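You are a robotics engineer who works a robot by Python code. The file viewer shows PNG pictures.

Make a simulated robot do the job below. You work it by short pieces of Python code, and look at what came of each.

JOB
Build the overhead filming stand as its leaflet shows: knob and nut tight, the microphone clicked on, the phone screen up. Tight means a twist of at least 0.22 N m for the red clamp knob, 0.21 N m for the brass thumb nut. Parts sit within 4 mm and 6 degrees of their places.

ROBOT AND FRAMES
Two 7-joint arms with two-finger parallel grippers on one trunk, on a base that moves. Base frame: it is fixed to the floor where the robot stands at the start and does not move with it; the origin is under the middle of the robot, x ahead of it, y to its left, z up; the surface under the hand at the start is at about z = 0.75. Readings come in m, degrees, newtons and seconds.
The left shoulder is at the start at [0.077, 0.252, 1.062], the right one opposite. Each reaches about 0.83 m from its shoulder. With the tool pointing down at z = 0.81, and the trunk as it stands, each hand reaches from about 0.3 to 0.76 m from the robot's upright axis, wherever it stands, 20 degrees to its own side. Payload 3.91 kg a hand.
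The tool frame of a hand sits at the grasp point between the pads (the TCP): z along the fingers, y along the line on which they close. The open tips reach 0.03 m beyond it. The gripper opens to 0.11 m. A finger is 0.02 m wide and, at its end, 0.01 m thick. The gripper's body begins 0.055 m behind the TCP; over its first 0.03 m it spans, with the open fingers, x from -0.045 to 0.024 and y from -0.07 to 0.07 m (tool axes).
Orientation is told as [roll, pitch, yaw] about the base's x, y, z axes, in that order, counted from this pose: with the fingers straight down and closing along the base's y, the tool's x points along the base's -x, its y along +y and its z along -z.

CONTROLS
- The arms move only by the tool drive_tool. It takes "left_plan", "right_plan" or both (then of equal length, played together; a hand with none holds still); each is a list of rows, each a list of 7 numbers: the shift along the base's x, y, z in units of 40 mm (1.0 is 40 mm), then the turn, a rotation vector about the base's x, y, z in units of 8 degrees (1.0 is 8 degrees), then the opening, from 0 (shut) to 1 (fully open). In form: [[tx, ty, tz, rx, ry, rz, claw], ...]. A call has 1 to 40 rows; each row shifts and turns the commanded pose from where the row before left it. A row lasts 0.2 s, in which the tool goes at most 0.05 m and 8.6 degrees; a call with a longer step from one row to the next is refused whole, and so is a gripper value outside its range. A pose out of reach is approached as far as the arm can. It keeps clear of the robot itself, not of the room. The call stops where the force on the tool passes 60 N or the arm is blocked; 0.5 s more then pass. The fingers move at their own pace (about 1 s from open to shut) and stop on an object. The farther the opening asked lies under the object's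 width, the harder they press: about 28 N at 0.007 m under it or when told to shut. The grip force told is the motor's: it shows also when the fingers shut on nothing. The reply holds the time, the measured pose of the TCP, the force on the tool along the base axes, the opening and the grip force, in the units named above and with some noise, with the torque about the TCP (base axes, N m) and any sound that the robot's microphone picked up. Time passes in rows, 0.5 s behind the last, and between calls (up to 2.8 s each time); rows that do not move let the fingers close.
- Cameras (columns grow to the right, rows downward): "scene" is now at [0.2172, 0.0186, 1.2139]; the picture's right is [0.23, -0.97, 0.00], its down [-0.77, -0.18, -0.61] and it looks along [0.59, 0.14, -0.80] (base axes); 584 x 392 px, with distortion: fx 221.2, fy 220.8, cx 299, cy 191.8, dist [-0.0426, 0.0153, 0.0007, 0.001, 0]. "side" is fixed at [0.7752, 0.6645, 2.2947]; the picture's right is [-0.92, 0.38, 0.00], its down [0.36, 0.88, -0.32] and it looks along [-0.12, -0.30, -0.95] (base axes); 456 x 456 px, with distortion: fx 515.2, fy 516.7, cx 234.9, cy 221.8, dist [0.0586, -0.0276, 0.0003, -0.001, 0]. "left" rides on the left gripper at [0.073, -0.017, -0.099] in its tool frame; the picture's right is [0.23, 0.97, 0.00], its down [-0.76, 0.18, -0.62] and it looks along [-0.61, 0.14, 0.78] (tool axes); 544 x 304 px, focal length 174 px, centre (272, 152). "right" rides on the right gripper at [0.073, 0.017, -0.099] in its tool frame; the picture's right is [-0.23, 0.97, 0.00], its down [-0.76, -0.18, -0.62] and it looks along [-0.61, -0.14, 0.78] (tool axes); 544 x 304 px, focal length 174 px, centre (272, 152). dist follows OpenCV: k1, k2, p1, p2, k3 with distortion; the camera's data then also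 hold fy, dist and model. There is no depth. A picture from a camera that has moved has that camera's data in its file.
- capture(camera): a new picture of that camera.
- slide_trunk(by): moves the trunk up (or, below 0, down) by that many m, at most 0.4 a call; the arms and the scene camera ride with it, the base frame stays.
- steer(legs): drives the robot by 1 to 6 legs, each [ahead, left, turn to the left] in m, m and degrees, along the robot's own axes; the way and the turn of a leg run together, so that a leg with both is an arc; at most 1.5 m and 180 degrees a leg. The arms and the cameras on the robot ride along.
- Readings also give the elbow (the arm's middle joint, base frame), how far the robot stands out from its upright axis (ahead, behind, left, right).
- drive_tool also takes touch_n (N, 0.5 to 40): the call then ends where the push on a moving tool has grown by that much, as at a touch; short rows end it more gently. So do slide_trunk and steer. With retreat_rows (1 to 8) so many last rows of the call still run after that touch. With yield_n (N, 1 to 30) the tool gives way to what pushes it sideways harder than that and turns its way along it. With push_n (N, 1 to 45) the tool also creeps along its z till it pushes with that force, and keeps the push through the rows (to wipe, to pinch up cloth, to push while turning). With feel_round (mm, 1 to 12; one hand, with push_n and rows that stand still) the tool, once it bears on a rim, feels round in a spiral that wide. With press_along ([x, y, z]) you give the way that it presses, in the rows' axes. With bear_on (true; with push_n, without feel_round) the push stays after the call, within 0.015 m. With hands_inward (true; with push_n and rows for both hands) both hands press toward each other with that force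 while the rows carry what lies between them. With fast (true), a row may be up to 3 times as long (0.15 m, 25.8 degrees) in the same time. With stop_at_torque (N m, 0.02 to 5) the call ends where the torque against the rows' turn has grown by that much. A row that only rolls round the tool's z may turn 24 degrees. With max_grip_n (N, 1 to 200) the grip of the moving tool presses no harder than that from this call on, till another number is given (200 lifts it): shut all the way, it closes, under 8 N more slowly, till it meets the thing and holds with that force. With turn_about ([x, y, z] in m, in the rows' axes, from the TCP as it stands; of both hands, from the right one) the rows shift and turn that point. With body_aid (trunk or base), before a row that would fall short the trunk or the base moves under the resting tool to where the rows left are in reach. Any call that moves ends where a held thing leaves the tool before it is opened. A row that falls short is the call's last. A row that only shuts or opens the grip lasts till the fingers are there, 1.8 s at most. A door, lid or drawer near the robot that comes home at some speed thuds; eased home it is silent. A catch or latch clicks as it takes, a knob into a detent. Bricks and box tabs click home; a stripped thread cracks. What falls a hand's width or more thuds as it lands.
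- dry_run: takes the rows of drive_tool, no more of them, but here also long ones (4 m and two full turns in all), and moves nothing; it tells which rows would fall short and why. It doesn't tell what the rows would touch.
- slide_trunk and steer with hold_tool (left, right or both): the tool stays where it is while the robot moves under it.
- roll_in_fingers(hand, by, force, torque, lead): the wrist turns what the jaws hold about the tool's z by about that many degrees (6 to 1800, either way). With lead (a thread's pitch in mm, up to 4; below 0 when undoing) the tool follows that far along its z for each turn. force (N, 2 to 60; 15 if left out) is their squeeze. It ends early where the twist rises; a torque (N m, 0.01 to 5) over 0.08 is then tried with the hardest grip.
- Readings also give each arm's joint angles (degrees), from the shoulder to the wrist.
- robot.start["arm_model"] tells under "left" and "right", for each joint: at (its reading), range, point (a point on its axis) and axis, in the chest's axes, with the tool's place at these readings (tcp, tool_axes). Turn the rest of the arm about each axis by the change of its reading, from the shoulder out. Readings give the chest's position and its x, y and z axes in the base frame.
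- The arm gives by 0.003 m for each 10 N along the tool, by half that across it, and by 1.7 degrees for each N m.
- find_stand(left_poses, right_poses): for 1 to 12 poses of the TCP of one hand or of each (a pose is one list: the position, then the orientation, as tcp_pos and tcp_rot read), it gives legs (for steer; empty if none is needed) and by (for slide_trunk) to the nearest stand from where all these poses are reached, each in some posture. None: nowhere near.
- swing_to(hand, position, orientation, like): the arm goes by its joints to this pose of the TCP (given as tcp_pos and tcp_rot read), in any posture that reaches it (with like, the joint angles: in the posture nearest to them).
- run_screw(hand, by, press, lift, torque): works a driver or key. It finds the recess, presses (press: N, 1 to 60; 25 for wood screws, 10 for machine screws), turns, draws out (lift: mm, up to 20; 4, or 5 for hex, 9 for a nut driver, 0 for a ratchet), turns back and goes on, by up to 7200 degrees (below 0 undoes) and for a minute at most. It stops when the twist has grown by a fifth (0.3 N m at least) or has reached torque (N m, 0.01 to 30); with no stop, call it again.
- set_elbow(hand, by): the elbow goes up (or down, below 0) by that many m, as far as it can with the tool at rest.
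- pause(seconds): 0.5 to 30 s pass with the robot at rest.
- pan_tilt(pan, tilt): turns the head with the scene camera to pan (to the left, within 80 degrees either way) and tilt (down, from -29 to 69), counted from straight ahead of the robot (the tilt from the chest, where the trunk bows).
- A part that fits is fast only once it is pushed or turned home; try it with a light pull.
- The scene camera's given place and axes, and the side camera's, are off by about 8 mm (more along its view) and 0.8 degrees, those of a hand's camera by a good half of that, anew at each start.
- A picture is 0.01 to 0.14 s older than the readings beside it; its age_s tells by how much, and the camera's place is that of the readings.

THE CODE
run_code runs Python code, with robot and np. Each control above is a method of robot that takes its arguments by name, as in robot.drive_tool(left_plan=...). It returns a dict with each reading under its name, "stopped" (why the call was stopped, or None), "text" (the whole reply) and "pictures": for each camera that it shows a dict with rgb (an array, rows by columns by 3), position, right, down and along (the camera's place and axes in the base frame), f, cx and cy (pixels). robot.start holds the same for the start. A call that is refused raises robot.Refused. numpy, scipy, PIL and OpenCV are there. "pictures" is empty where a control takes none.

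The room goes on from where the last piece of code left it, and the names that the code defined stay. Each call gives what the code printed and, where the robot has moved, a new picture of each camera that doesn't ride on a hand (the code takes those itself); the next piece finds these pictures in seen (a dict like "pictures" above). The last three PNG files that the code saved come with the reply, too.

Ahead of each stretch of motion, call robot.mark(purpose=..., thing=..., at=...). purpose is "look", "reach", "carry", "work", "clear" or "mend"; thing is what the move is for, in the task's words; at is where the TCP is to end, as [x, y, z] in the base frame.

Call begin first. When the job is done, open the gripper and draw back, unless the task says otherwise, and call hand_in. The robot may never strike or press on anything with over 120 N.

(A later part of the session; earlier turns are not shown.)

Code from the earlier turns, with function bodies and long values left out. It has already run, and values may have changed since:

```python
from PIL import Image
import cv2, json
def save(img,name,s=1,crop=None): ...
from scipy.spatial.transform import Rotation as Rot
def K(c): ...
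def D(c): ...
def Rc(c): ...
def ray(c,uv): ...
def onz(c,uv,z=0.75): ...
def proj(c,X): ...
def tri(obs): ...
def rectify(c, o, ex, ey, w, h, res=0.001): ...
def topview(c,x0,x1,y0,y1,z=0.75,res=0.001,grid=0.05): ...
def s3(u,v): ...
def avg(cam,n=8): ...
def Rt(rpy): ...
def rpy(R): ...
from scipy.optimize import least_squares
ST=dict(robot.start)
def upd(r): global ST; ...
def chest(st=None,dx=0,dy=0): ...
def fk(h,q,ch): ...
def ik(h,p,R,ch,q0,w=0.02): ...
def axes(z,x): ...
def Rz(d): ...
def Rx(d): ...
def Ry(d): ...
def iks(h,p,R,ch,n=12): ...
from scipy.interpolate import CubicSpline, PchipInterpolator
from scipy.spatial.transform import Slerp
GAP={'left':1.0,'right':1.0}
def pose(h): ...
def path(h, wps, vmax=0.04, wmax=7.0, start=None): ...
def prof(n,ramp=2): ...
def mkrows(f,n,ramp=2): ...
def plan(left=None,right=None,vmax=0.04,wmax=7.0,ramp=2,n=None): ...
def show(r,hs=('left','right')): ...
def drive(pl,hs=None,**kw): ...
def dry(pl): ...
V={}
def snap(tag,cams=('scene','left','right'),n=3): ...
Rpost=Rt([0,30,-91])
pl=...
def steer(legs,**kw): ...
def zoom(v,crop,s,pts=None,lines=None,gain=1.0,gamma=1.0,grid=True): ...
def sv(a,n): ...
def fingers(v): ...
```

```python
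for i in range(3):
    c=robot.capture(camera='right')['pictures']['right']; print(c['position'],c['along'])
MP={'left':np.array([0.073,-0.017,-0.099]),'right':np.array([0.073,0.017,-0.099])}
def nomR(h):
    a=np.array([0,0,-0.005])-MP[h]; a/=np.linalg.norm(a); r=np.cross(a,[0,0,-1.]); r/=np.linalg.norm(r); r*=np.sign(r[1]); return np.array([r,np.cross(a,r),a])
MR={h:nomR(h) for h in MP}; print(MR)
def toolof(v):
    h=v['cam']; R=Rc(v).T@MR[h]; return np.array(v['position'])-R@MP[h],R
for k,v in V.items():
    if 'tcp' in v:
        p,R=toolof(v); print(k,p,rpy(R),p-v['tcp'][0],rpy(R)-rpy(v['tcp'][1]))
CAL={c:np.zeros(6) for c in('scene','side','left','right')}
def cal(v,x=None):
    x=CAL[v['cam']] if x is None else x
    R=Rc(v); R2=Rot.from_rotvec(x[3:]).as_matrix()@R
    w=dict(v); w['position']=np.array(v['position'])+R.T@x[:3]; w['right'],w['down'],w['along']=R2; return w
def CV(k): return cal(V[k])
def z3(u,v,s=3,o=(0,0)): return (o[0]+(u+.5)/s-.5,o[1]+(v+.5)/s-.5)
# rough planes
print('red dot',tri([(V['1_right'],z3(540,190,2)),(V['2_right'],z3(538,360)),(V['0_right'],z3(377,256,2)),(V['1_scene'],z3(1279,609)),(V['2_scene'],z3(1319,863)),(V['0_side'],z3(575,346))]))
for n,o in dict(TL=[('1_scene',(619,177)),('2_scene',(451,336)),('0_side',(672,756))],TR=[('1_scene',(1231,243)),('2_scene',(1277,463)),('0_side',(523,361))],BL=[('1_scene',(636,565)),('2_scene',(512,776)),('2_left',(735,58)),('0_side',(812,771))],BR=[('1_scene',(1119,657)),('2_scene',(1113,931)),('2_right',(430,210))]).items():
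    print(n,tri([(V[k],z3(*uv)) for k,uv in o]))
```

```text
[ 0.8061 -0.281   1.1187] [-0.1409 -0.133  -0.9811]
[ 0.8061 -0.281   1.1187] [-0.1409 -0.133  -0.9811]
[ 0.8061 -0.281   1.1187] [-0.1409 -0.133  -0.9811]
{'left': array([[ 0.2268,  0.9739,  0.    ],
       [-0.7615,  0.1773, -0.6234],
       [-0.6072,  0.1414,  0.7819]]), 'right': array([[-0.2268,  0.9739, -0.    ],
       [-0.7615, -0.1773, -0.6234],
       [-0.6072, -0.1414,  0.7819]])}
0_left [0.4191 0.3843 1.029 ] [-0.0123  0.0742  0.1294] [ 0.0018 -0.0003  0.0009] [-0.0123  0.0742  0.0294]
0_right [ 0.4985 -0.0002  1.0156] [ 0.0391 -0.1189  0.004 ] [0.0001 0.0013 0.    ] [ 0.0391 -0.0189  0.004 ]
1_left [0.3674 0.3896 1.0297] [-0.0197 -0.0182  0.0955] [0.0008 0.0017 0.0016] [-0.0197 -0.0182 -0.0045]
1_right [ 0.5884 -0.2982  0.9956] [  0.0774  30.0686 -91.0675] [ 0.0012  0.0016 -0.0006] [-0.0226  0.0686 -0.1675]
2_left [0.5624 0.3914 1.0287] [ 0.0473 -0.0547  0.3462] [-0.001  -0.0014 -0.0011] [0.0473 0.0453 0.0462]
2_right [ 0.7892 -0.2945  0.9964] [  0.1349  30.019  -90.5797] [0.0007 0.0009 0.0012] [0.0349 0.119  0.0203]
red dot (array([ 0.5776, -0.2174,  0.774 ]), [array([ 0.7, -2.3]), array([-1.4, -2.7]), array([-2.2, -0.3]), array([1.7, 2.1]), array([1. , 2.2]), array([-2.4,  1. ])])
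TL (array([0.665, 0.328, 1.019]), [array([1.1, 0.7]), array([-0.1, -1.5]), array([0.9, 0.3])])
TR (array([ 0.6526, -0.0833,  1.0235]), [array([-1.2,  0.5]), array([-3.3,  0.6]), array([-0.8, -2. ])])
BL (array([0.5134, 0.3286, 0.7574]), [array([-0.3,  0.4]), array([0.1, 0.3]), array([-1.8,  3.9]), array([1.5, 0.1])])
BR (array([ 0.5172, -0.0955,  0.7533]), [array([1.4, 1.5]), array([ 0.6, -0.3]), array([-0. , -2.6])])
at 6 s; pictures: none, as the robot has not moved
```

```python
def pose(h):
    v=robot.capture(camera=h)['pictures'][h]; v=dict(v); v['cam']=h; return toolof(v)
for k,v in V.items():
    if 'tcp' in v: v['tcp']=toolof(v)
def gray(a): 
    a=a.astype(np.float32); return np.log(a+12)
def patch(v,X,ex,ey,hs,res):
    n=int(round(hs/res)); g=np.arange(-n,n+1)*res
    us,vs=np.meshgrid(g,g); Q=np.array(X)+us[...,None]*ex+vs[...,None]*ey
    uv=proj(v,Q.reshape(-1,3)).reshape(us.shape+(2,)).astype(np.float32)
    H,W=v['rgb'].shape[:2]
    ok=((Q.reshape(-1,3)-v['position'])@v['along']).min()>0.02 and uv[...,0].min()>0 and uv[...,1].min()>0 and uv[...,0].max()<W-1 and uv[...,1].max()<H-1
    return cv2.remap(np.ascontiguousarray(v['rgb']),uv[...,0],uv[...,1],cv2.INTER_CUBIC),ok
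def hp(a,s=1.5,S=10):
    a=gray(a); return cv2.GaussianBlur(a,(0,0),s)-cv2.GaussianBlur(a,(0,0),S)
def match(ref,X,ex,ey,hs,keys,sr=0.02,thr=0.75,res=0.0008):
    T,ok=patch(CV(ref),X,ex,ey,hs,res); out={}
    if not ok: return out
    Tb,_=patch(CV(ref),X,ex,ey,hs+sr,res); m=(Tb.shape[0]-T.shape[0])//2; T=hp(Tb)[m:m+T.shape[0],m:m+T.shape[0]]
    out[ref]=proj(CV(ref),X)[0]
    for k in keys:
        if k==ref: continue
        v=CV(k)
        if not patch(v,X,ex,ey,hs,res*4)[1]: continue
        I=hp(patch(v,X,ex,ey,hs+sr,res)[0]); M=cv2.matchTemplate(I,np.ascontiguousarray(T),cv2.TM_CCOEFF_NORMED)
        _,mx,_,(i,j)=cv2.minMaxLoc(M)
        if mx<thr or min(i,j)<1 or max(i,j)>M.shape[0]-2: continue
        di=.5*(M[j,i-1]-M[j,i+1])/(M[j,i-1]-2*M[j,i]+M[j,i+1]); dj=.5*(M[j-1,i]-M[j+1,i])/(M[j-1,i]-2*M[j,i]+M[j+1,i])
        c=(M.shape[0]-1)/2
        out[k]=proj(v,np.array(X)+(i+di-c)*res*ex+(j+dj-c)*res*ey)[0]
    return out
PT={}  # name -> dict(X,ex,ey,hs,ref,obs)
TL=np.array([0.665,0.328,1.02]);BL=np.array([0.515,0.328,0.757]); lex=np.array([-0.012,-1,0]); ley=(BL-TL)/np.linalg.norm(BL-TL)
def onplane(v,uv,o,n):
    d=ray(v,uv); p=np.array(v['position']); return p+d*((o-p)@n)/(d@n)
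ln=np.cross(lex,ley)
for i,uv in enumerate([(558,500),(720,530),(900,565),(1095,605),(572,640),(718,670),(882,710),(1056,750),(583,752),(757,785),(990,848),(620,440),(795,470),(990,500),(1195,540),(625,588),(790,622),(965,658)]):
    PT['pg%d'%i]=dict(X=onplane(V['2_scene'],z3(*uv),TL,ln),ex=lex,ey=ley,hs=0.035 if i<11 else 0.024,ref='2_scene')
ex0=np.array([0,-1.,0]);ey0=np.array([-1.,0,0])
def addflat(n,ref,uv,z,hs): PT[n]=dict(X=onz(CV(ref),uv,z),ex=ex0,ey=ey0,hs=hs,ref=ref)
addflat('ph1','1_right',z3(545,190,2),0.762,0.022); addflat('ph2','1_right',z3(635,168,2),0.762,0.022)
addflat('grn','1_right',z3(440,190,2),0.756,0.06)
addflat('bl2','1_right',z3(342,64,2),0.772,0.016)
addflat('bl1','0_left',z3(451,123,2),0.772,0.016)
addflat('bm1','1_right',z3(894,287,2),0.765,0.014)
addflat('nut','2_left',z3(942,412),0.765,0.012)
addflat('pk','0_right',z3(166,203,2),0.758,0.05)
addflat('br1','0_left',z3(328,88,2),0.77,0.04)
addflat('br2','0_left',z3(172,35,2),0.77,0.03)
addflat('bs1','2_left',z3(905,174),0.762,0.02);addflat('bs2','2_left',z3(1240,228),0.762,0.02);addflat('bs3','2_left',z3(1088,349),0.762,0.015)
def rematch(names=None,keys=None,**kw):
    for n in names or PT:
        p=PT[n]
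        if 'ref' not in p: continue
        X=onplane(CV(p['ref']),p['obs'][p['ref']],p['X'],np.cross(p['ex'],p['ey'])) if p.get('obs') else p['X']
        o=match(p['ref'],X,p['ex'],p['ey'],p['hs'],keys or list(V),**kw)
        if keys and p.get('obs'): p['obs'].update(o)
        else: p['obs']=o
rematch()
def fproj(v,x,X):
    R=v.setdefault('_R',Rc(v)); Y=Rot.from_rotvec(x[3:]).apply((X-v['position'])@R.T-x[:3])
    a=Y[:,:2]/Y[:,2:]
    if 'dist' in v:
        k1,k2,p1,p2,_=v['dist']; r2=(a**2).sum(1,keepdims=True); u,w=a[:,:1],a[:,1:]
        a=a*(1+k1*r2+k2*r2**2)+np.c_[2*p1*u*w+p2*(r2+2*u*u),p1*(r2+2*w*w)+2*p2*u*w]
    return a*[v['f'],v.get('fy',v['f'])]+[v['cx'],v['cy']]
EXTRA=[]
def ba(verbose=True):
    N=[n for n,p in PT.items() if len(p.get('obs',{}))>=2]; cams=list(CAL)
    byv={}
    for i,n in enumerate(N):
        for k,uv in PT[n]['obs'].items(): byv.setdefault(k,[]).append((i,uv))
    byv={k:(np.array([a for a,b in o]),np.array([b for a,b in o])) for k,o in byv.items()}
    def res(x,parts=False):
        X=x[24:].reshape(-1,3); cl={c:x[6*i:6*i+6] for i,c in enumerate(cams)}
        d={k:fproj(V[k],cl[V[k]['cam']],X[ii])-uv for k,(ii,uv) in byv.items()}
        if parts: return d
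        pr=[cl[c]/np.r_[[s]*3,[np.radians(a)]*3] for c,s,a in zip(cams,(.006,.008,.003,.003),(.7,.7,.4,.4))]
        return np.concatenate([e.ravel()/0.4 for e in d.values()]+pr+[f(cl,dict(zip(N,X))) for f in EXTRA])
    s=least_squares(res,np.r_[np.concatenate([CAL[c] for c in cams]),np.concatenate([PT[n]['X'] for n in N])],loss='soft_l1',f_scale=1.5,x_scale=0.001,max_nfev=40)
    cov=np.linalg.pinv(s.jac.T@s.jac); sd=np.sqrt(np.diag(cov))
    for i,c in enumerate(cams):
        CAL[c]=s.x[6*i:6*i+6].copy(); print(c,(CAL[c][:3]*1000).round(1),np.degrees(CAL[c][3:]).round(2),'sd',(sd[6*i:6*i+3]*1000).round(1),np.degrees(sd[6*i+3:6*i+6]).round(2))
    for n,X in zip(N,s.x[24:].reshape(-1,3)): PT[n]['X']=X
    d=res(s.x,True)
    if verbose: print({k:(len(e),round(float(np.median(np.linalg.norm(e,axis=1))),2),[N[i] for i in byv[k][0][np.linalg.norm(e,axis=1)>1.5]]) for k,e in d.items()})
ba(); rematch(sr=0.008,thr=0.7); ba()
for n,p in PT.items(): print(n,p['X'],len(p['obs']))
```

```text
scene [0.2 0.3 0.2] [ 0.51 -0.2  -0.95] sd [1.3 1.2 2.1] [0.1  0.12 0.09]
side [-0.  -0.2  4.7] [ 0.03 -0.04  0.67] sd [4.9 4.8 3.4] [0.18 0.18 0.12]
left [-2.2  7.   1.7] [0.11 0.14 0.03] sd [1.4 1.5 2. ] [0.17 0.15 0.11]
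right [ 1.3 -1.7 -1.8] [-0.4   0.62 -0.23] sd [1.2 1.6 2. ] [0.23 0.13 0.1 ]
{'2_scene': (25, 0.09, []), '0_scene': (21, 0.08, []), '0_side': (26, 0.16, []), '1_scene': (23, 0.06, []), '2_left': (10, 0.11, []), '0_right': (11, 0.09, []), '0_left': (7, 0.2, []), '1_left': (5, 0.34, []), '1_right': (5, 0.19, []), '2_right': (4, 0.26, [])}
scene [-0.2 -0.2  0.1] [ 0.56 -0.2  -0.92] sd [1.2 1.2 2.1] [0.09 0.11 0.09]
side [0.3 0.2 4.1] [ 0.03 -0.04  0.71] sd [4.8 4.8 3.3] [0.18 0.17 0.11]
left [-2.1  7.   1.8] [0.07 0.09 0.05] sd [1.4 1.4 2. ] [0.16 0.14 0.11]
right [ 1.7 -1.5 -1.8] [-0.44  0.61 -0.17] sd [1.2 1.6 2. ] [0.23 0.13 0.1 ]
{'2_scene': (26, 0.09, []), '0_scene': (24, 0.07, []), '0_side': (26, 0.13, []), '1_scene': (26, 0.07, []), '2_left': (10, 0.13, []), '0_right': (11, 0.09, []), '0_left': (8, 0.27, []), '1_left': (8, 0.33, []), '1_right': (5, 0.14, []), '2_right': (4, 0.39, [])}
pg0 [0.6226 0.2673 0.9455] 4
pg1 [0.6209 0.1675 0.9461] 5
pg2 [0.6187 0.0673 0.946 ] 3
pg3 [ 0.6162 -0.0321  0.9446] 4
pg4 [0.5765 0.2676 0.8668] 6
pg5 [0.5761 0.1692 0.8689] 6
pg6 [0.5735 0.0682 0.867 ] 6
pg7 [ 0.5713 -0.031   0.8666] 5
pg8 [0.5325 0.2692 0.7905] 7
pg9 [0.5355 0.1431 0.7994] 7
pg10 [ 0.5311 -0.0077  0.7956] 7
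pg11 [0.642  0.2249 0.9813] 5
pg12 [0.6403 0.1266 0.9808] 4
pg13 [0.6392 0.0276 0.9825] 3
pg14 [ 0.6367 -0.0689  0.9806] 3
pg15 [0.5979 0.2277 0.9052] 6
pg16 [0.5964 0.1255 0.9057] 5
pg17 [0.5951 0.0267 0.906 ] 6
ph1 [ 0.5795 -0.217   0.7713] 7
ph2 [ 0.6659 -0.2181  0.7718] 6
grn [ 0.4687 -0.1854  0.7533] 5
bl2 [ 0.4078 -0.0493  0.7681] 5
bl1 [0.4416 0.2964 0.7704] 6
bm1 [ 0.8716 -0.3763  0.7671] 5
nut [0.7075 0.5312 0.7677] 3
pk [ 0.4767 -0.4087  0.758 ] 1
br1 [0.4358 0.193  0.7801] 2
br2 [0.4198 0.0726 0.77  ] 0
bs1 [0.5485 0.4436 0.7589] 7
bs2 [0.5261 0.67   0.7633] 5
bs3 [0.6288 0.621  0.7638] 5
at 6 s; pictures: none, as the robot has not moved
```

```python
def centroid_dark(v,uv,r=7):
    return uv
FO=[('0_right',[(206.3,137.2),(215.2,152.5),(339.3,108.3),(340,127)]),('0_left',[(204.2,95.2),(204.3,118.3),(340.6,125.3),(331,142.7)])]
SC=[('0_right',[z3(*u,2) for u in[(286,468),(379,459),(655,424),(792,406)]]),('0_left',[z3(*u,2) for u in[(279,356),(424,377),(720,421),(823,437)]])]
PT['_fing']=dict(X=np.array([0.01,0,0.03]),obs={},free=True)
PT['_scr1']=dict(X=np.array([0.024,0.02,-0.065]),obs={},free=True)
PT['_scr2']=dict(X=np.array([0.024,0.04,-0.065]),obs={},free=True)
def ex_f(cl,X):
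    w,dg,zt=X['_fing']; out=[[(w-.01)/.001,dg/.0005,(zt-.03)/.001,(X['_scr1'][0]-.024)/.002,(X['_scr1'][0]-X['_scr2'][0])/.0002,(X['_scr1'][2]-X['_scr2'][2])/.0002]]
    for k,uv in FO:
        v=V[k];p,R=v['tcp'];g=v['gap']/2+dg
        out.append((fproj(v,cl[v['cam']],p+np.array([[w,-g,zt],[-w,-g,zt],[w,g,zt],[-w,g,zt]])@R.T)-uv).ravel()/np.repeat([.7,1.5,.7,1.5],2))
    m=np.array([1,-1,1])
    for k,uv in SC:
        v=V[k];p,R=v['tcp']
        out.append((fproj(v,cl[v['cam']],p+np.array([X['_scr2']*m,X['_scr1']*m,X['_scr1'],X['_scr2']])@R.T)-uv).ravel()/.6)
    return np.concatenate(out)
EXTRA[:]=[ex_f]
import inspect
def ba(verbose=True):
    N=[n for n,p in PT.items() if len(p.get('obs',{}))>=2 or p.get('free')]; cams=list(CAL)
    byv={}
    for i,n in enumerate(N):
        for k,uv in PT[n]['obs'].items(): byv.setdefault(k,[]).append((i,uv))
    byv={k:(np.array([a for a,b in o]),np.array([b for a,b in o])) for k,o in byv.items()}
    def res(x,parts=False):
        X=x[24:].reshape(-1,3); cl={c:x[6*i:6*i+6] for i,c in enumerate(cams)}
        d={k:fproj(V[k],cl[V[k]['cam']],X[ii])-uv for k,(ii,uv) in byv.items()}
        if parts: return d,[f(cl,dict(zip(N,X))) for f in EXTRA]
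        pr=[cl[c]/np.r_[[s]*3,[np.radians(a)]*3] for c,s,a in zip(cams,(.006,.008,.004,.004),(.7,.7,.5,.5))]
        return np.concatenate([e.ravel()/0.3 for e in d.values()]+pr+[f(cl,dict(zip(N,X))) for f in EXTRA])
    s=least_squares(res,np.r_[np.concatenate([CAL[c] for c in cams]),np.concatenate([PT[n]['X'] for n in N])],loss='soft_l1',f_scale=1.5,x_scale=0.001,max_nfev=40)
    cov=np.linalg.pinv(s.jac.T@s.jac); sd=np.sqrt(np.diag(cov))
    for i,c in enumerate(cams):
        CAL[c]=s.x[6*i:6*i+6].copy(); print(c,(CAL[c][:3]*1000).round(1),np.degrees(CAL[c][3:]).round(2),'sd',(sd[6*i:6*i+3]*1000).round(1),np.degrees(sd[6*i+3:6*i+6]).round(2))
    for n,X in zip(N,s.x[24:].reshape(-1,3)): PT[n]['X']=X
    d,e=res(s.x,True)
    if verbose: print({k:(len(e),round(float(np.median(np.linalg.norm(e,axis=1))),2),[N[i] for i in byv[k][0][np.linalg.norm(e,axis=1)>1.5]]) for k,e in d.items()})
    return e
print(ba()[0].round(1)); print({n:PT[n]['X'] for n in PT if n[0]=='_' or n[:2] in('ph','bs','bl','bm','gr')})
def tv(k,x0,x1,y0,y1,z,res=0.0004,grid=0.02,gain=1.3):
    im=topview(CV(k),x0,x1,y0,y1,z,res,0).astype(float); im=np.clip(im*gain,0,255).astype(np.uint8)
    for x in np.arange(np.ceil(x0/grid)*grid,x1,grid):
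        r=int(round((x1-x)/res)); cv2.line(im,(0,r),(10,r),(0,255,255),1); cv2.putText(im,f"{x:.2f}",(12,r+4),0,0.4,(255,255,0),1)
    for y in np.arange(np.ceil(y0/grid)*grid,y1,grid):
        q=int(round((y1-y)/res)); cv2.line(im,(q,0),(q,10),(0,255,255),1); cv2.putText(im,f"{y:.2f}",(q-18,22),0,0.4,(255,255,0),1)
    cv2.putText(im,k+' z=%.3f'%z,(60,im.shape[0]-8),0,0.5,(255,255,255),1)
    return im
sv(np.vstack([tv(k,0.70,0.84,-0.29,0.05,0.772,0.0003) for k in('1_right','2_right','0_side')]),'a.png')
```

```text
scene [-1.   0.7  1.6] [ 0.57 -0.26 -0.84] sd [0.6 1.  1.5] [0.07 0.06 0.05]
side [1.1 2.9 6.7] [-0.04 -0.01  0.7 ] sd [4.  3.5 2.6] [0.13 0.14 0.09]
left [-1.   5.   3.5] [0.14 0.2  0.18] sd [0.3 1.  1.4] [0.11 0.07 0.06]
right [ 2.  -2.9 -0.7] [-0.36  0.64 -0.12] sd [0.3 1.1 1.4] [0.13 0.08 0.05]
{'2_scene': (26, 0.11, []), '0_scene': (24, 0.08, []), '0_side': (26, 0.11, ['bs3']), '1_scene': (26, 0.07, []), '2_left': (10, 0.17, []), '0_right': (11, 0.13, []), '0_left': (8, 0.27, []), '1_left': (8, 0.37, []), '1_right': (5, 0.17, []), '2_right': (4, 0.41, [])}
[-1.1  0.8 -2.5 -1.2  0.2 -0.4  0.3 -0.9  0.1 -0.1 -0.3  0.3 -0.6  0.9
  0.3 -0.1  0.2 -1.3  0.6 -0.3  0.4 -0.4 -1.   1.6  0.7 -0.7  0.5 -0.4
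 -0.6  0.1 -0.2 -0.2  0.1  0.4  0.2  0.2 -0.2 -0.7]
{'ph1': array([ 0.5795, -0.2166,  0.7704]), 'ph2': array([ 0.6659, -0.2177,  0.7708]), 'grn': array([ 0.4688, -0.1851,  0.7522]), 'bl2': array([ 0.4077, -0.049 ,  0.767 ]), 'bl1': array([0.4416, 0.2965, 0.7682]), 'bm1': array([ 0.8709, -0.3752,  0.767 ]), 'bs1': array([0.5483, 0.4436, 0.7566]), 'bs2': array([0.5259, 0.6699, 0.7605]), 'bs3': array([0.6284, 0.6209, 0.7612]), '_fing': array([0.0089, 0.0004, 0.0275]), '_scr1': array([ 0.0216,  0.0252, -0.0648]), '_scr2': array([ 0.0215,  0.046 , -0.0648])}
at 6 s; pictures: a.png
```

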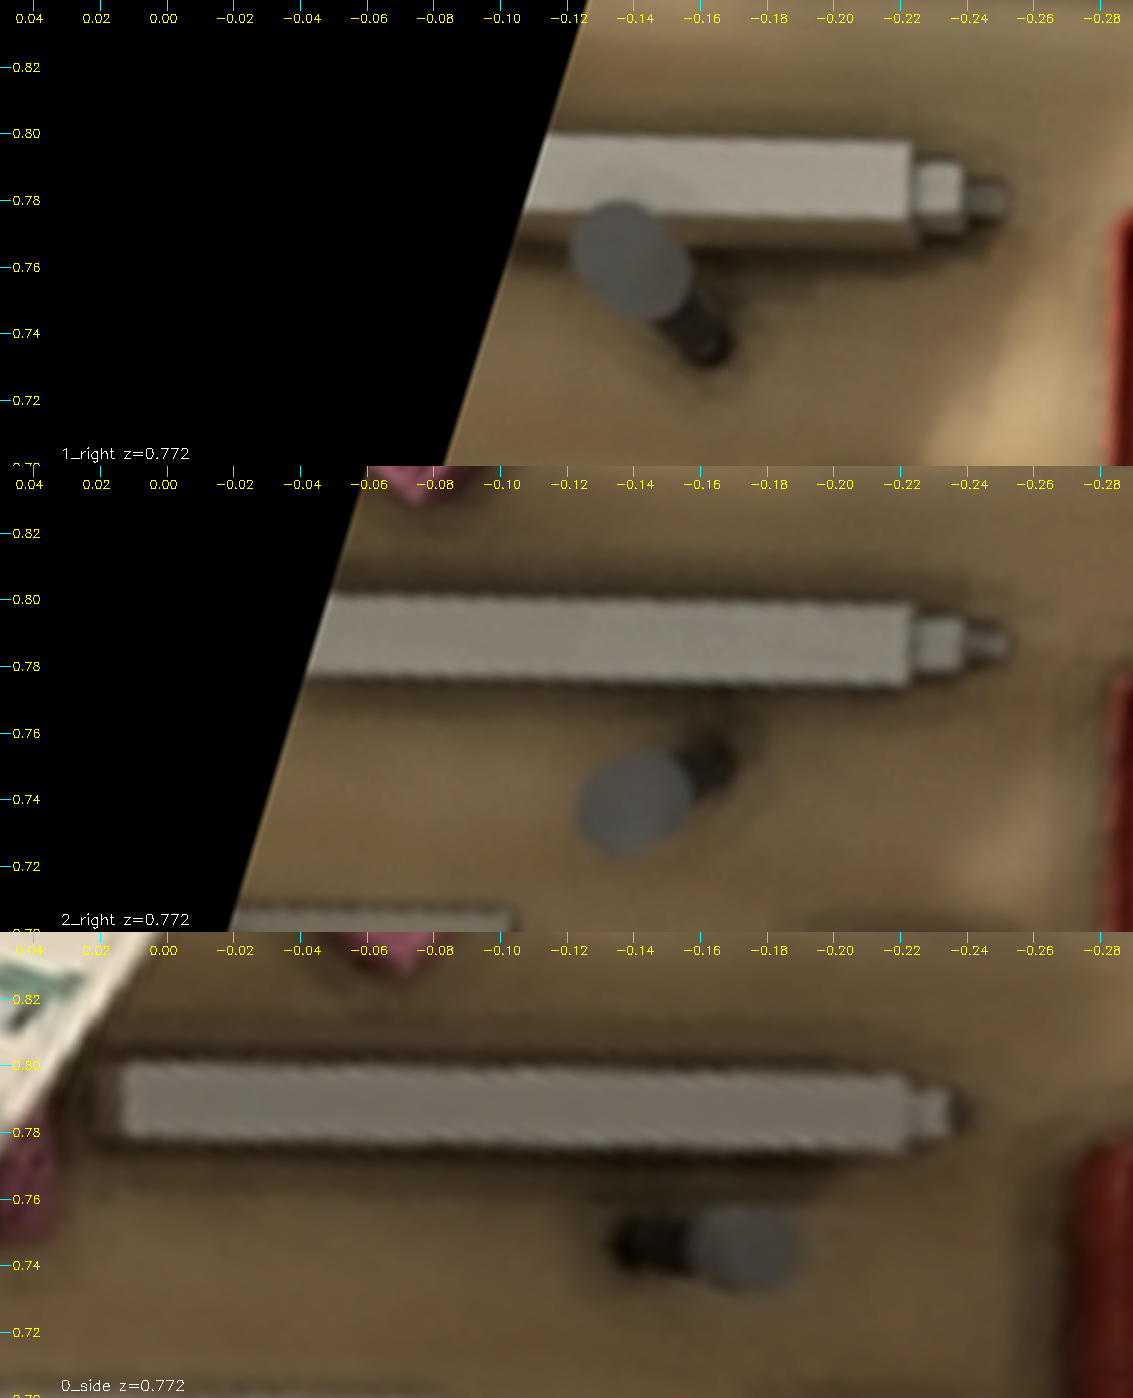

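```python
Rpost=Rt([0,30,-90.9]); Gp=np.array([0.7877,-0.19,0.784])
pl=plan(right=[(Gp-0.05*Rpost[:,2],Rpost,0.42)],vmax=0.035); dry(pl)
robot.mark(purpose='reach',thing='post',at=Gp.tolist())
r=drive(pl)
def snap(tag,cams=('scene','left','right'),n=3):
    for c in cams:
        v=avg(c,n); v['cam']=c
        if c in('left','right'): v['tcp']=toolof(v); v['gap']=ST[c+'_finger_gap']
        v['st']={k:x for k,x in ST.items() if k!='arm_model'}; V[tag+'_'+c]=v
snap('3',('right',)); p,R=V['3_right']['tcp']; print(p,rpy(R))
save(V['3_right'],'b.png',3,(0,0,544,230))
sv(np.vstack([tv('3_right',0.70,0.90,-0.29,-0.05,0.774,0.0003)]),'a.png')
```

```text
{'right_plan': 8} every row is in reach
t 7.8 stopped: None base [0.1975, -0.0051, 0.2] trunk [-0.328, 0.187]
  right [0.784, -0.2157, 0.8271] [-0.2, 29.9, -91.1] F [0.1, -0.1, -0.1] T [0.03, -0.01, 0.01] gap 0.0457 0.0 q [108.5, 46.7, -81.6, 84.2, -74.4, 69.8, -56.6] el [0.5194, -0.4695, 1.0106]
  + right joints allow a turn about the tool's z of : [250.0, -110.0]
[ 0.7861 -0.214   0.8278] [ -0.0367  29.8261 -91.1065]
at 8 s; pictures: scene, side, b.png, a.png
```

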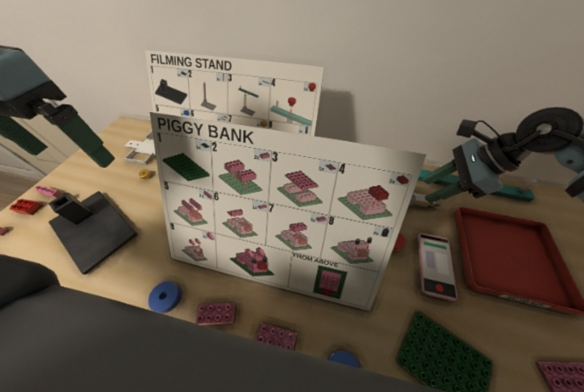

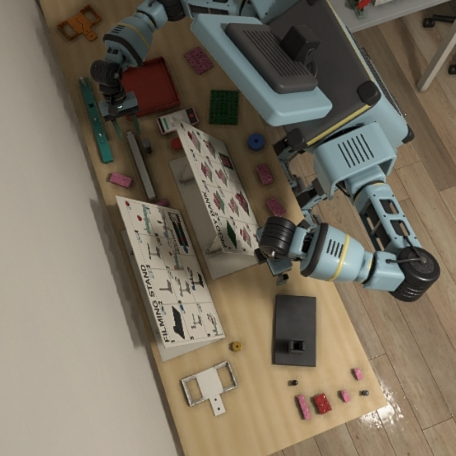

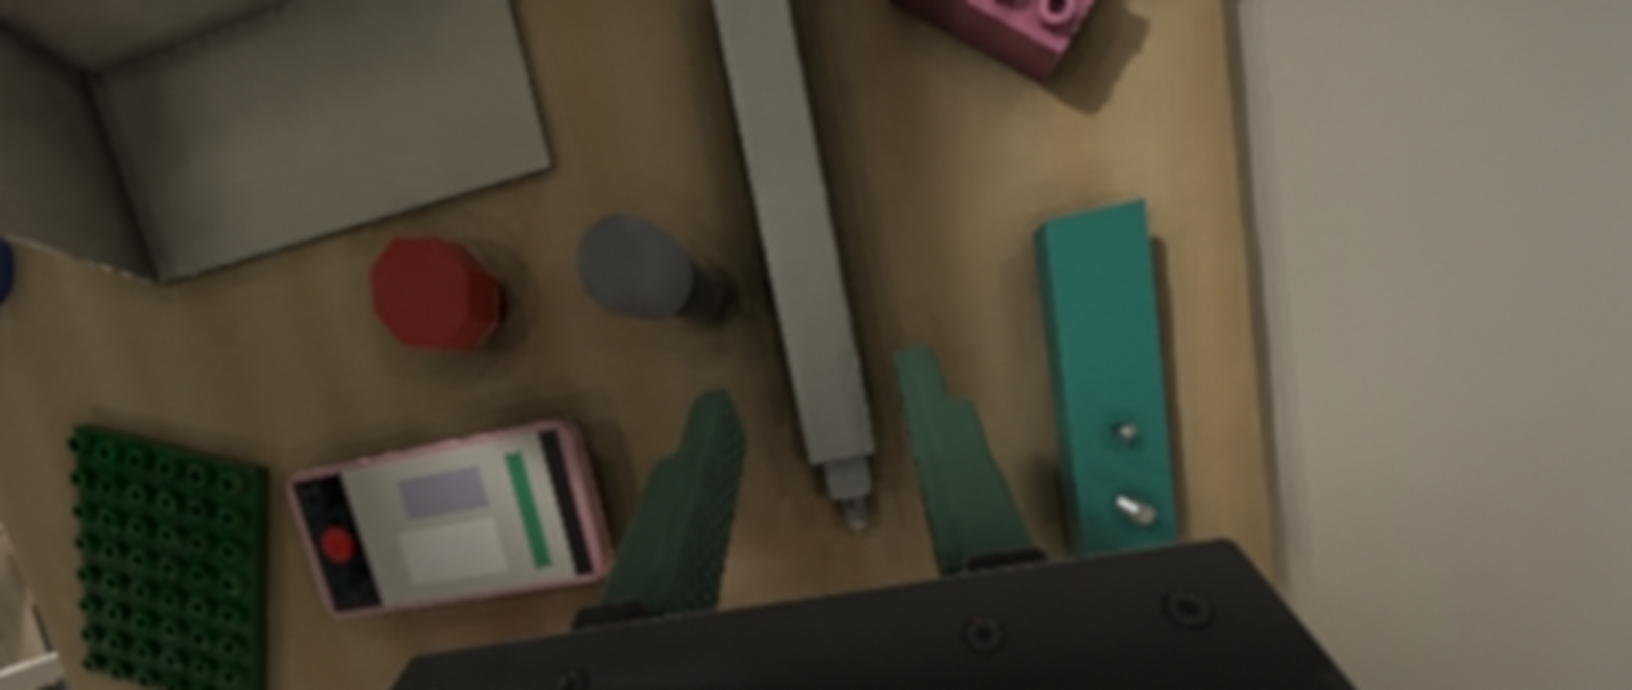

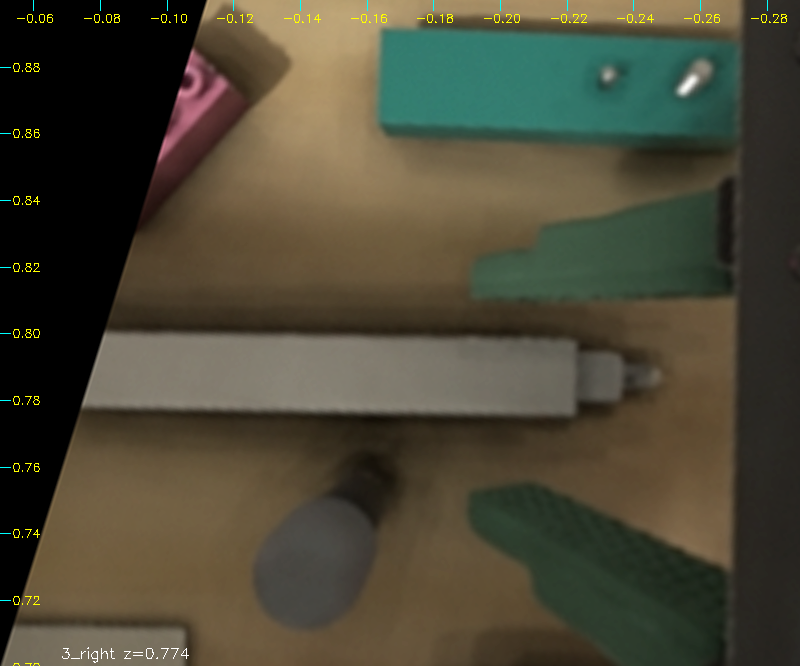

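```python
pl=plan(right=[(Gp,Rpost,0.42)],vmax=0.02,ramp=1)
pl['right_plan']+=[[0,0,0,0,0,0,0.0]]
r=drive(pl)
snap('4',('right',)); p,R=V['4_right']['tcp']; print(p,rpy(R))
save(V['4_right'],'b.png',3,(0,0,544,230))
sv(np.vstack([tv('4_right',0.70,0.90,-0.29,-0.05,0.774,0.0003)]),'a.png')
```

```text
t 9.7 stopped: None base [0.1975, -0.005, 0.2] trunk [-0.328, 0.187]
  right [0.7871, -0.1905, 0.7825] [0.0, 30.3, -90.9] F [0.1, 0.7, 0.7] T [0.0, -0.02, 0.01] gap 0.0214 28.3 q [104.4, 42.8, -82.5, 81.5, -76.8, 65.5, -57.4] el [0.5325, -0.4529, 0.9878]
  + right joints allow a turn about the tool's z of : [260.0, -110.0]
[ 0.7884 -0.1908  0.7837] [ -0.1724  30.1432 -90.7863]
at 10 s; pictures: scene, side, b.png, a.png
```

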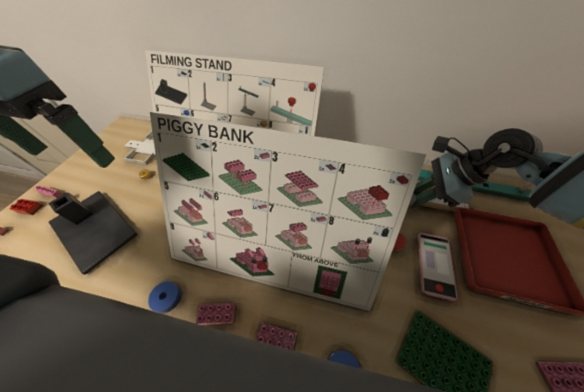

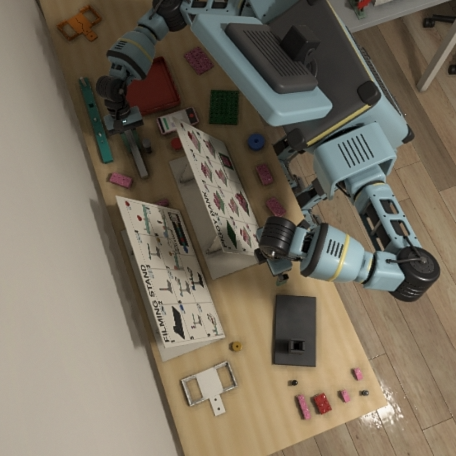

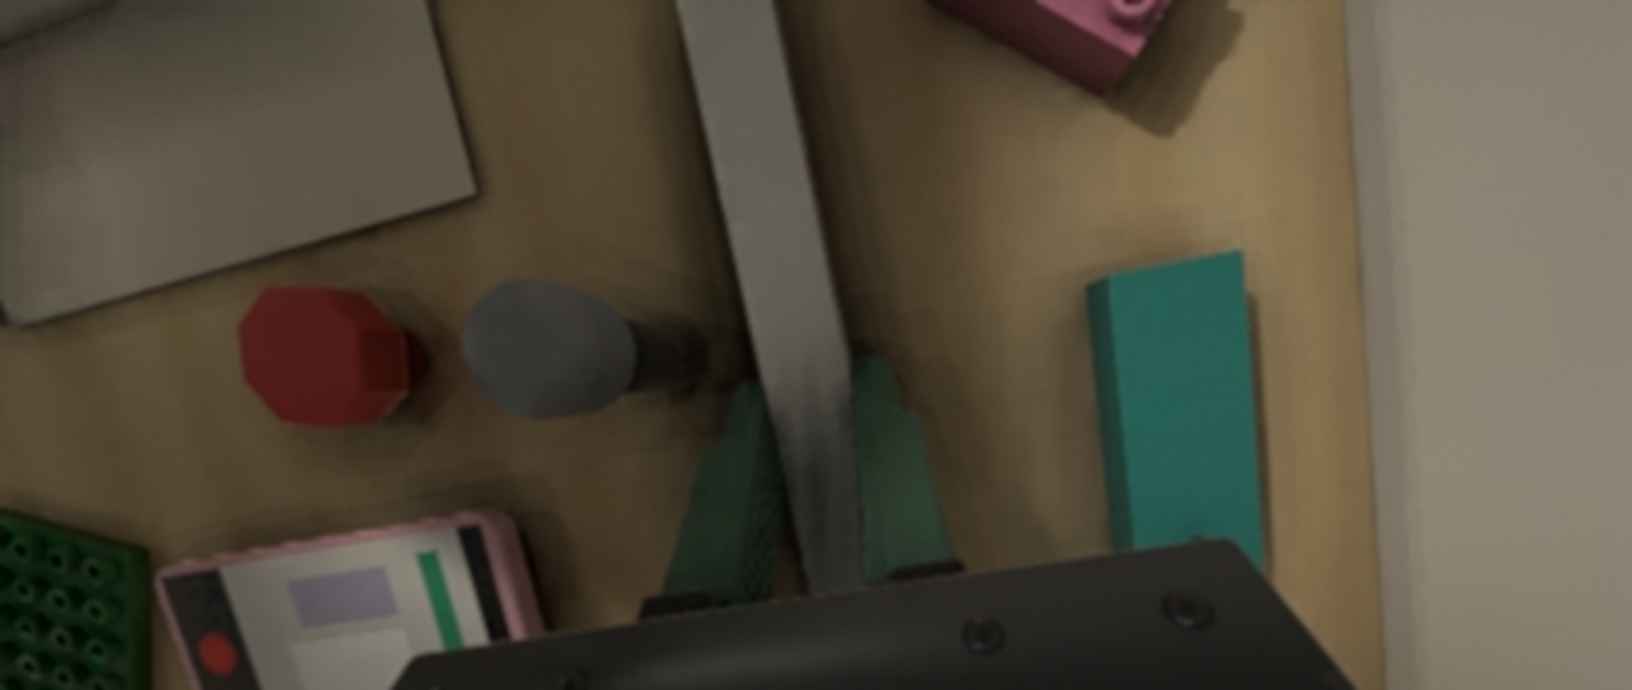

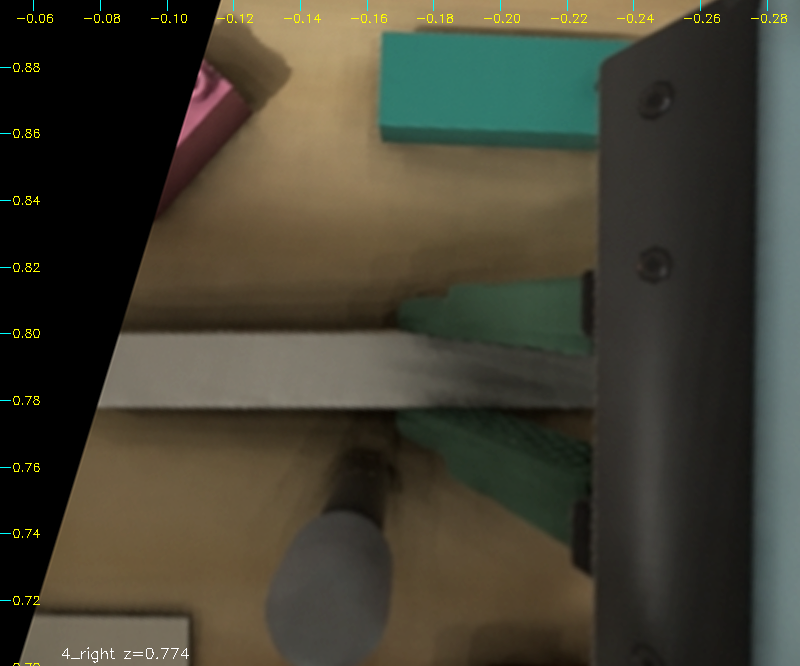

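```python
snap('4',('side','scene'),6)
sv(np.vstack([tv(k,0.68,0.90,-0.40,0.08,0.774,0.0004) for k in('0_side','4_side')]),'a.png')
sv(zoom(V['4_scene'],(390,120,560,250),8),'b.png')
sv(zoom(V['4_side'],(80,70,200,220),8,gain=1.3),'c.png')
```

```text
at 10 s; pictures: a.png, b.png, c.png
```

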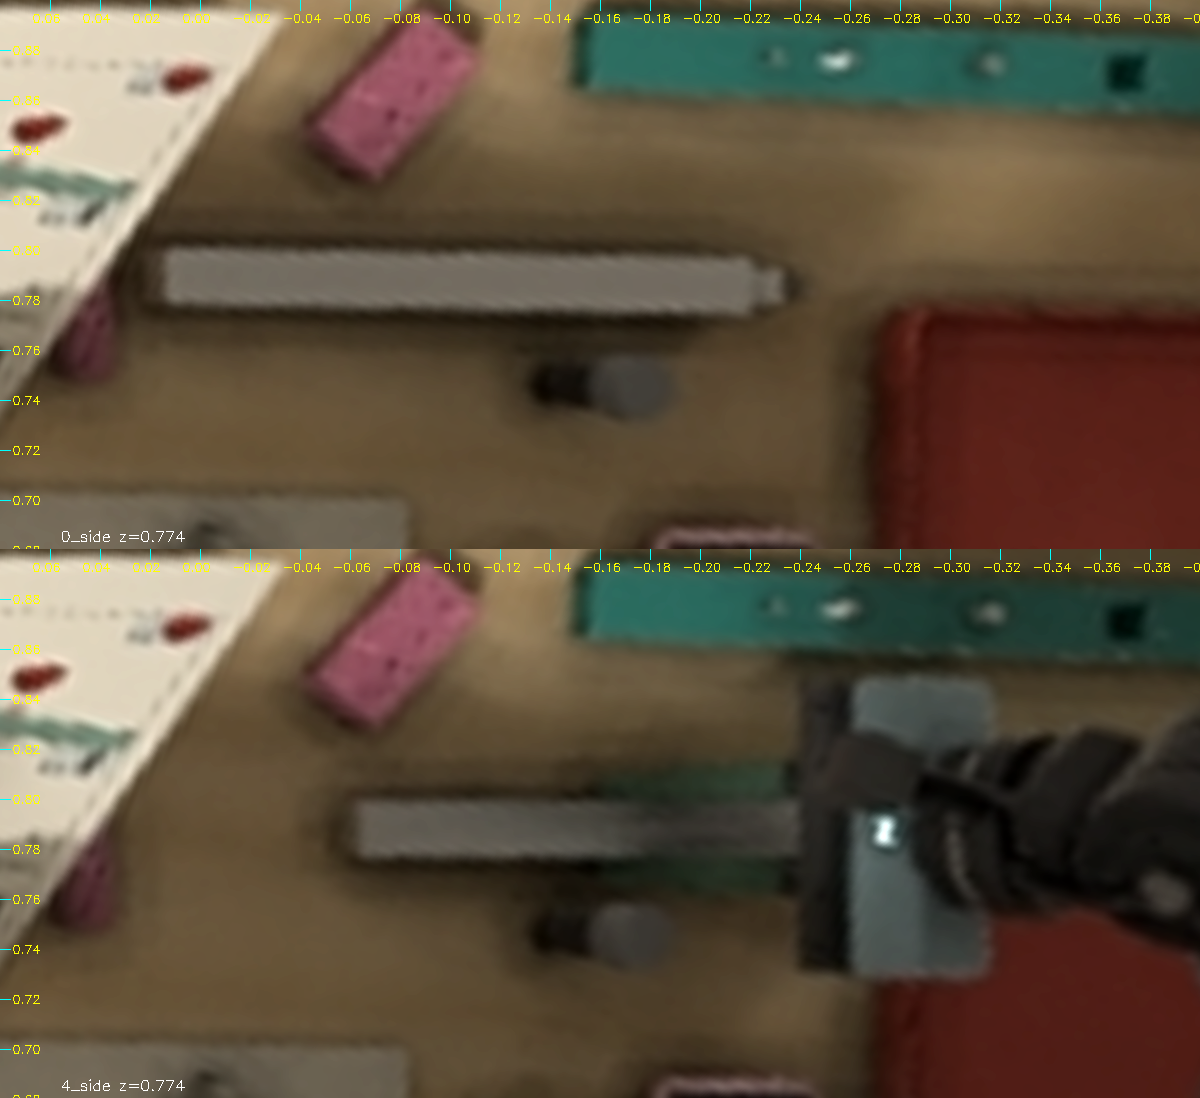

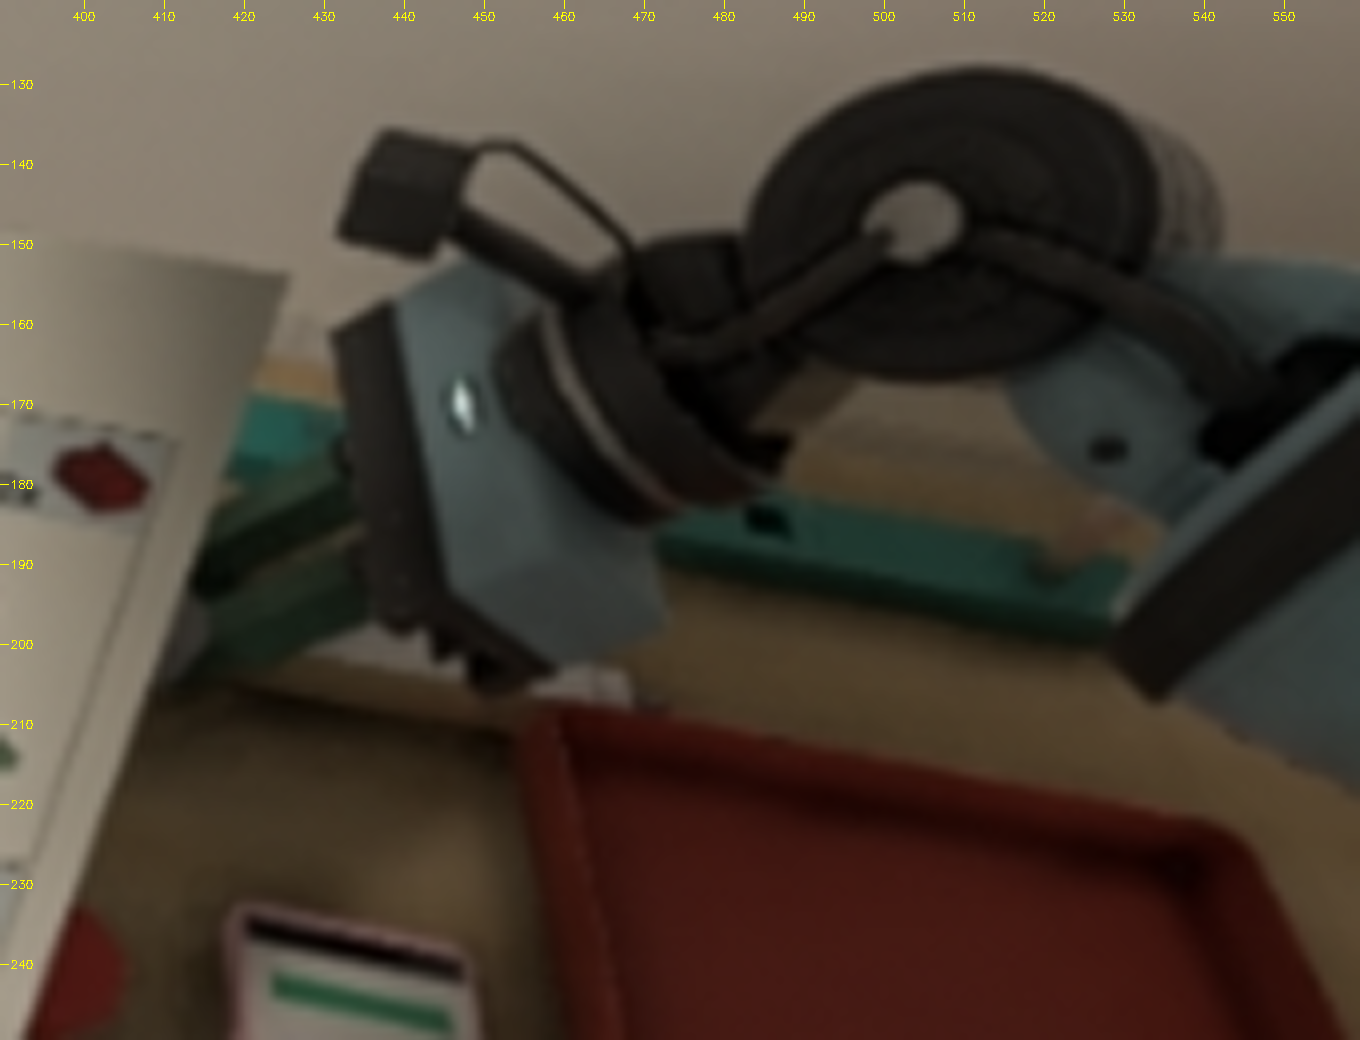

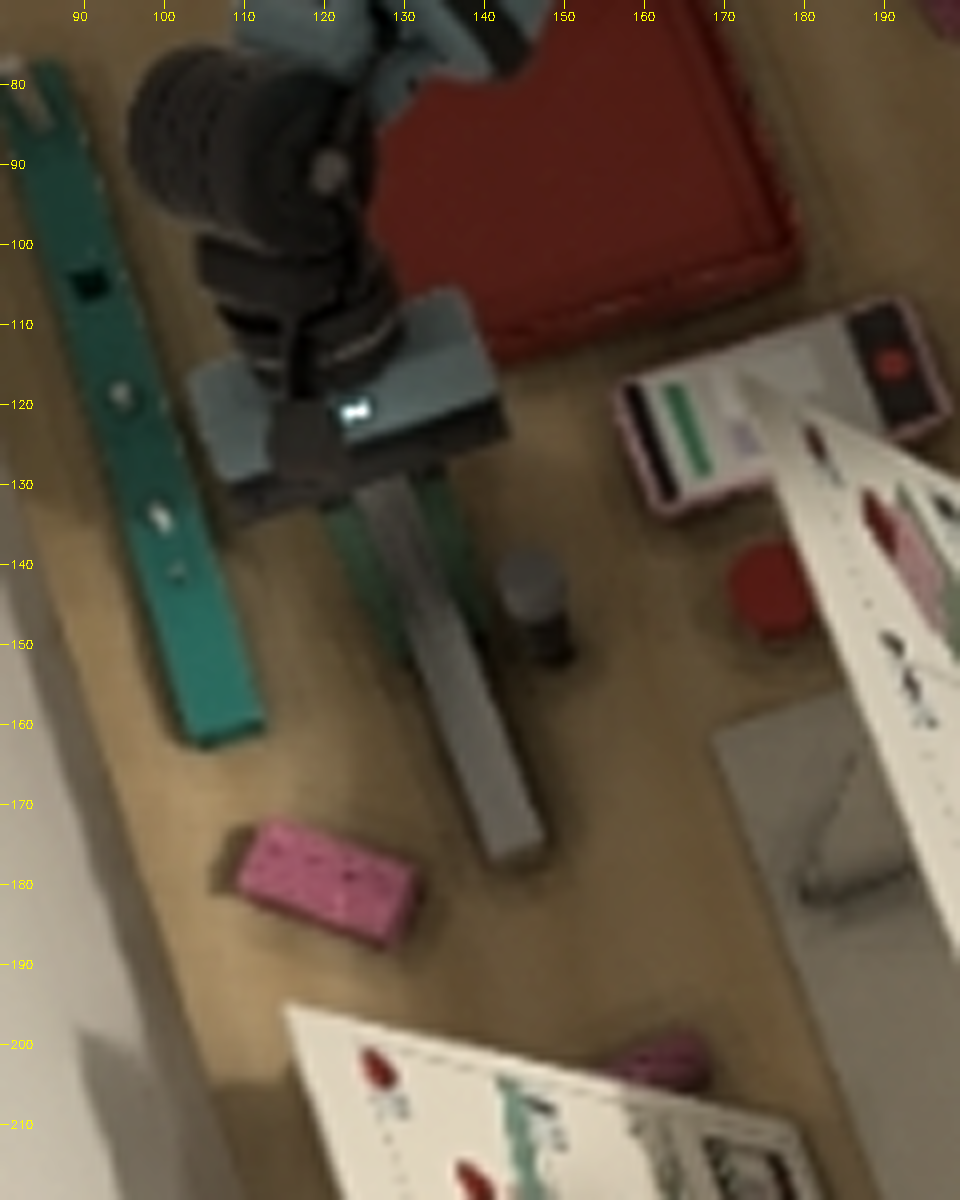

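```python
snap('4',('left',),4)
rematch(keys=['3_right','4_right'],sr=0.008,thr=0.75); ba()
a=zoom(V['4_left'],(350,60,420,120),12,gamma=0.6); b=zoom(V['2_scene'],(38,180,108,240),12,gamma=0.6)
c=zoom(V['4_side'],(260,315,330,375),12,gamma=0.6); d=zoom(V['1_scene'],(95,125,165,185),12,gamma=0.6)
sv(np.vstack([np.hstack([a,b]),np.hstack([c,d])]),'a.png')
```

```text
scene [-1.1  0.8  1.8] [ 0.57 -0.26 -0.84] sd [0.6 0.9 1.4] [0.07 0.06 0.05]
side [1.8 2.6 7. ] [-0.03  0.02  0.7 ] sd [3.8 3.4 2.5] [0.13 0.14 0.09]
left [-1.   4.6  3.6] [0.18 0.19 0.19] sd [0.3 0.8 1.3] [0.09 0.07 0.05]
right [ 2.  -3.3 -0.6] [-0.31  0.63 -0.14] sd [0.3 0.8 1.3] [0.1  0.08 0.05]
{'2_scene': (26, 0.1, []), '0_scene': (24, 0.09, []), '0_side': (26, 0.11, []), '1_scene': (26, 0.07, []), '2_left': (10, 0.18, []), '0_right': (11, 0.14, []), '0_left': (8, 0.26, []), '1_left': (8, 0.38, []), '1_right': (5, 0.2, []), '2_right': (4, 0.5, []), '3_right': (2, 0.86, []), '4_right': (2, 4.78, ['ph2'])}
at 10 s; pictures: a.png
```

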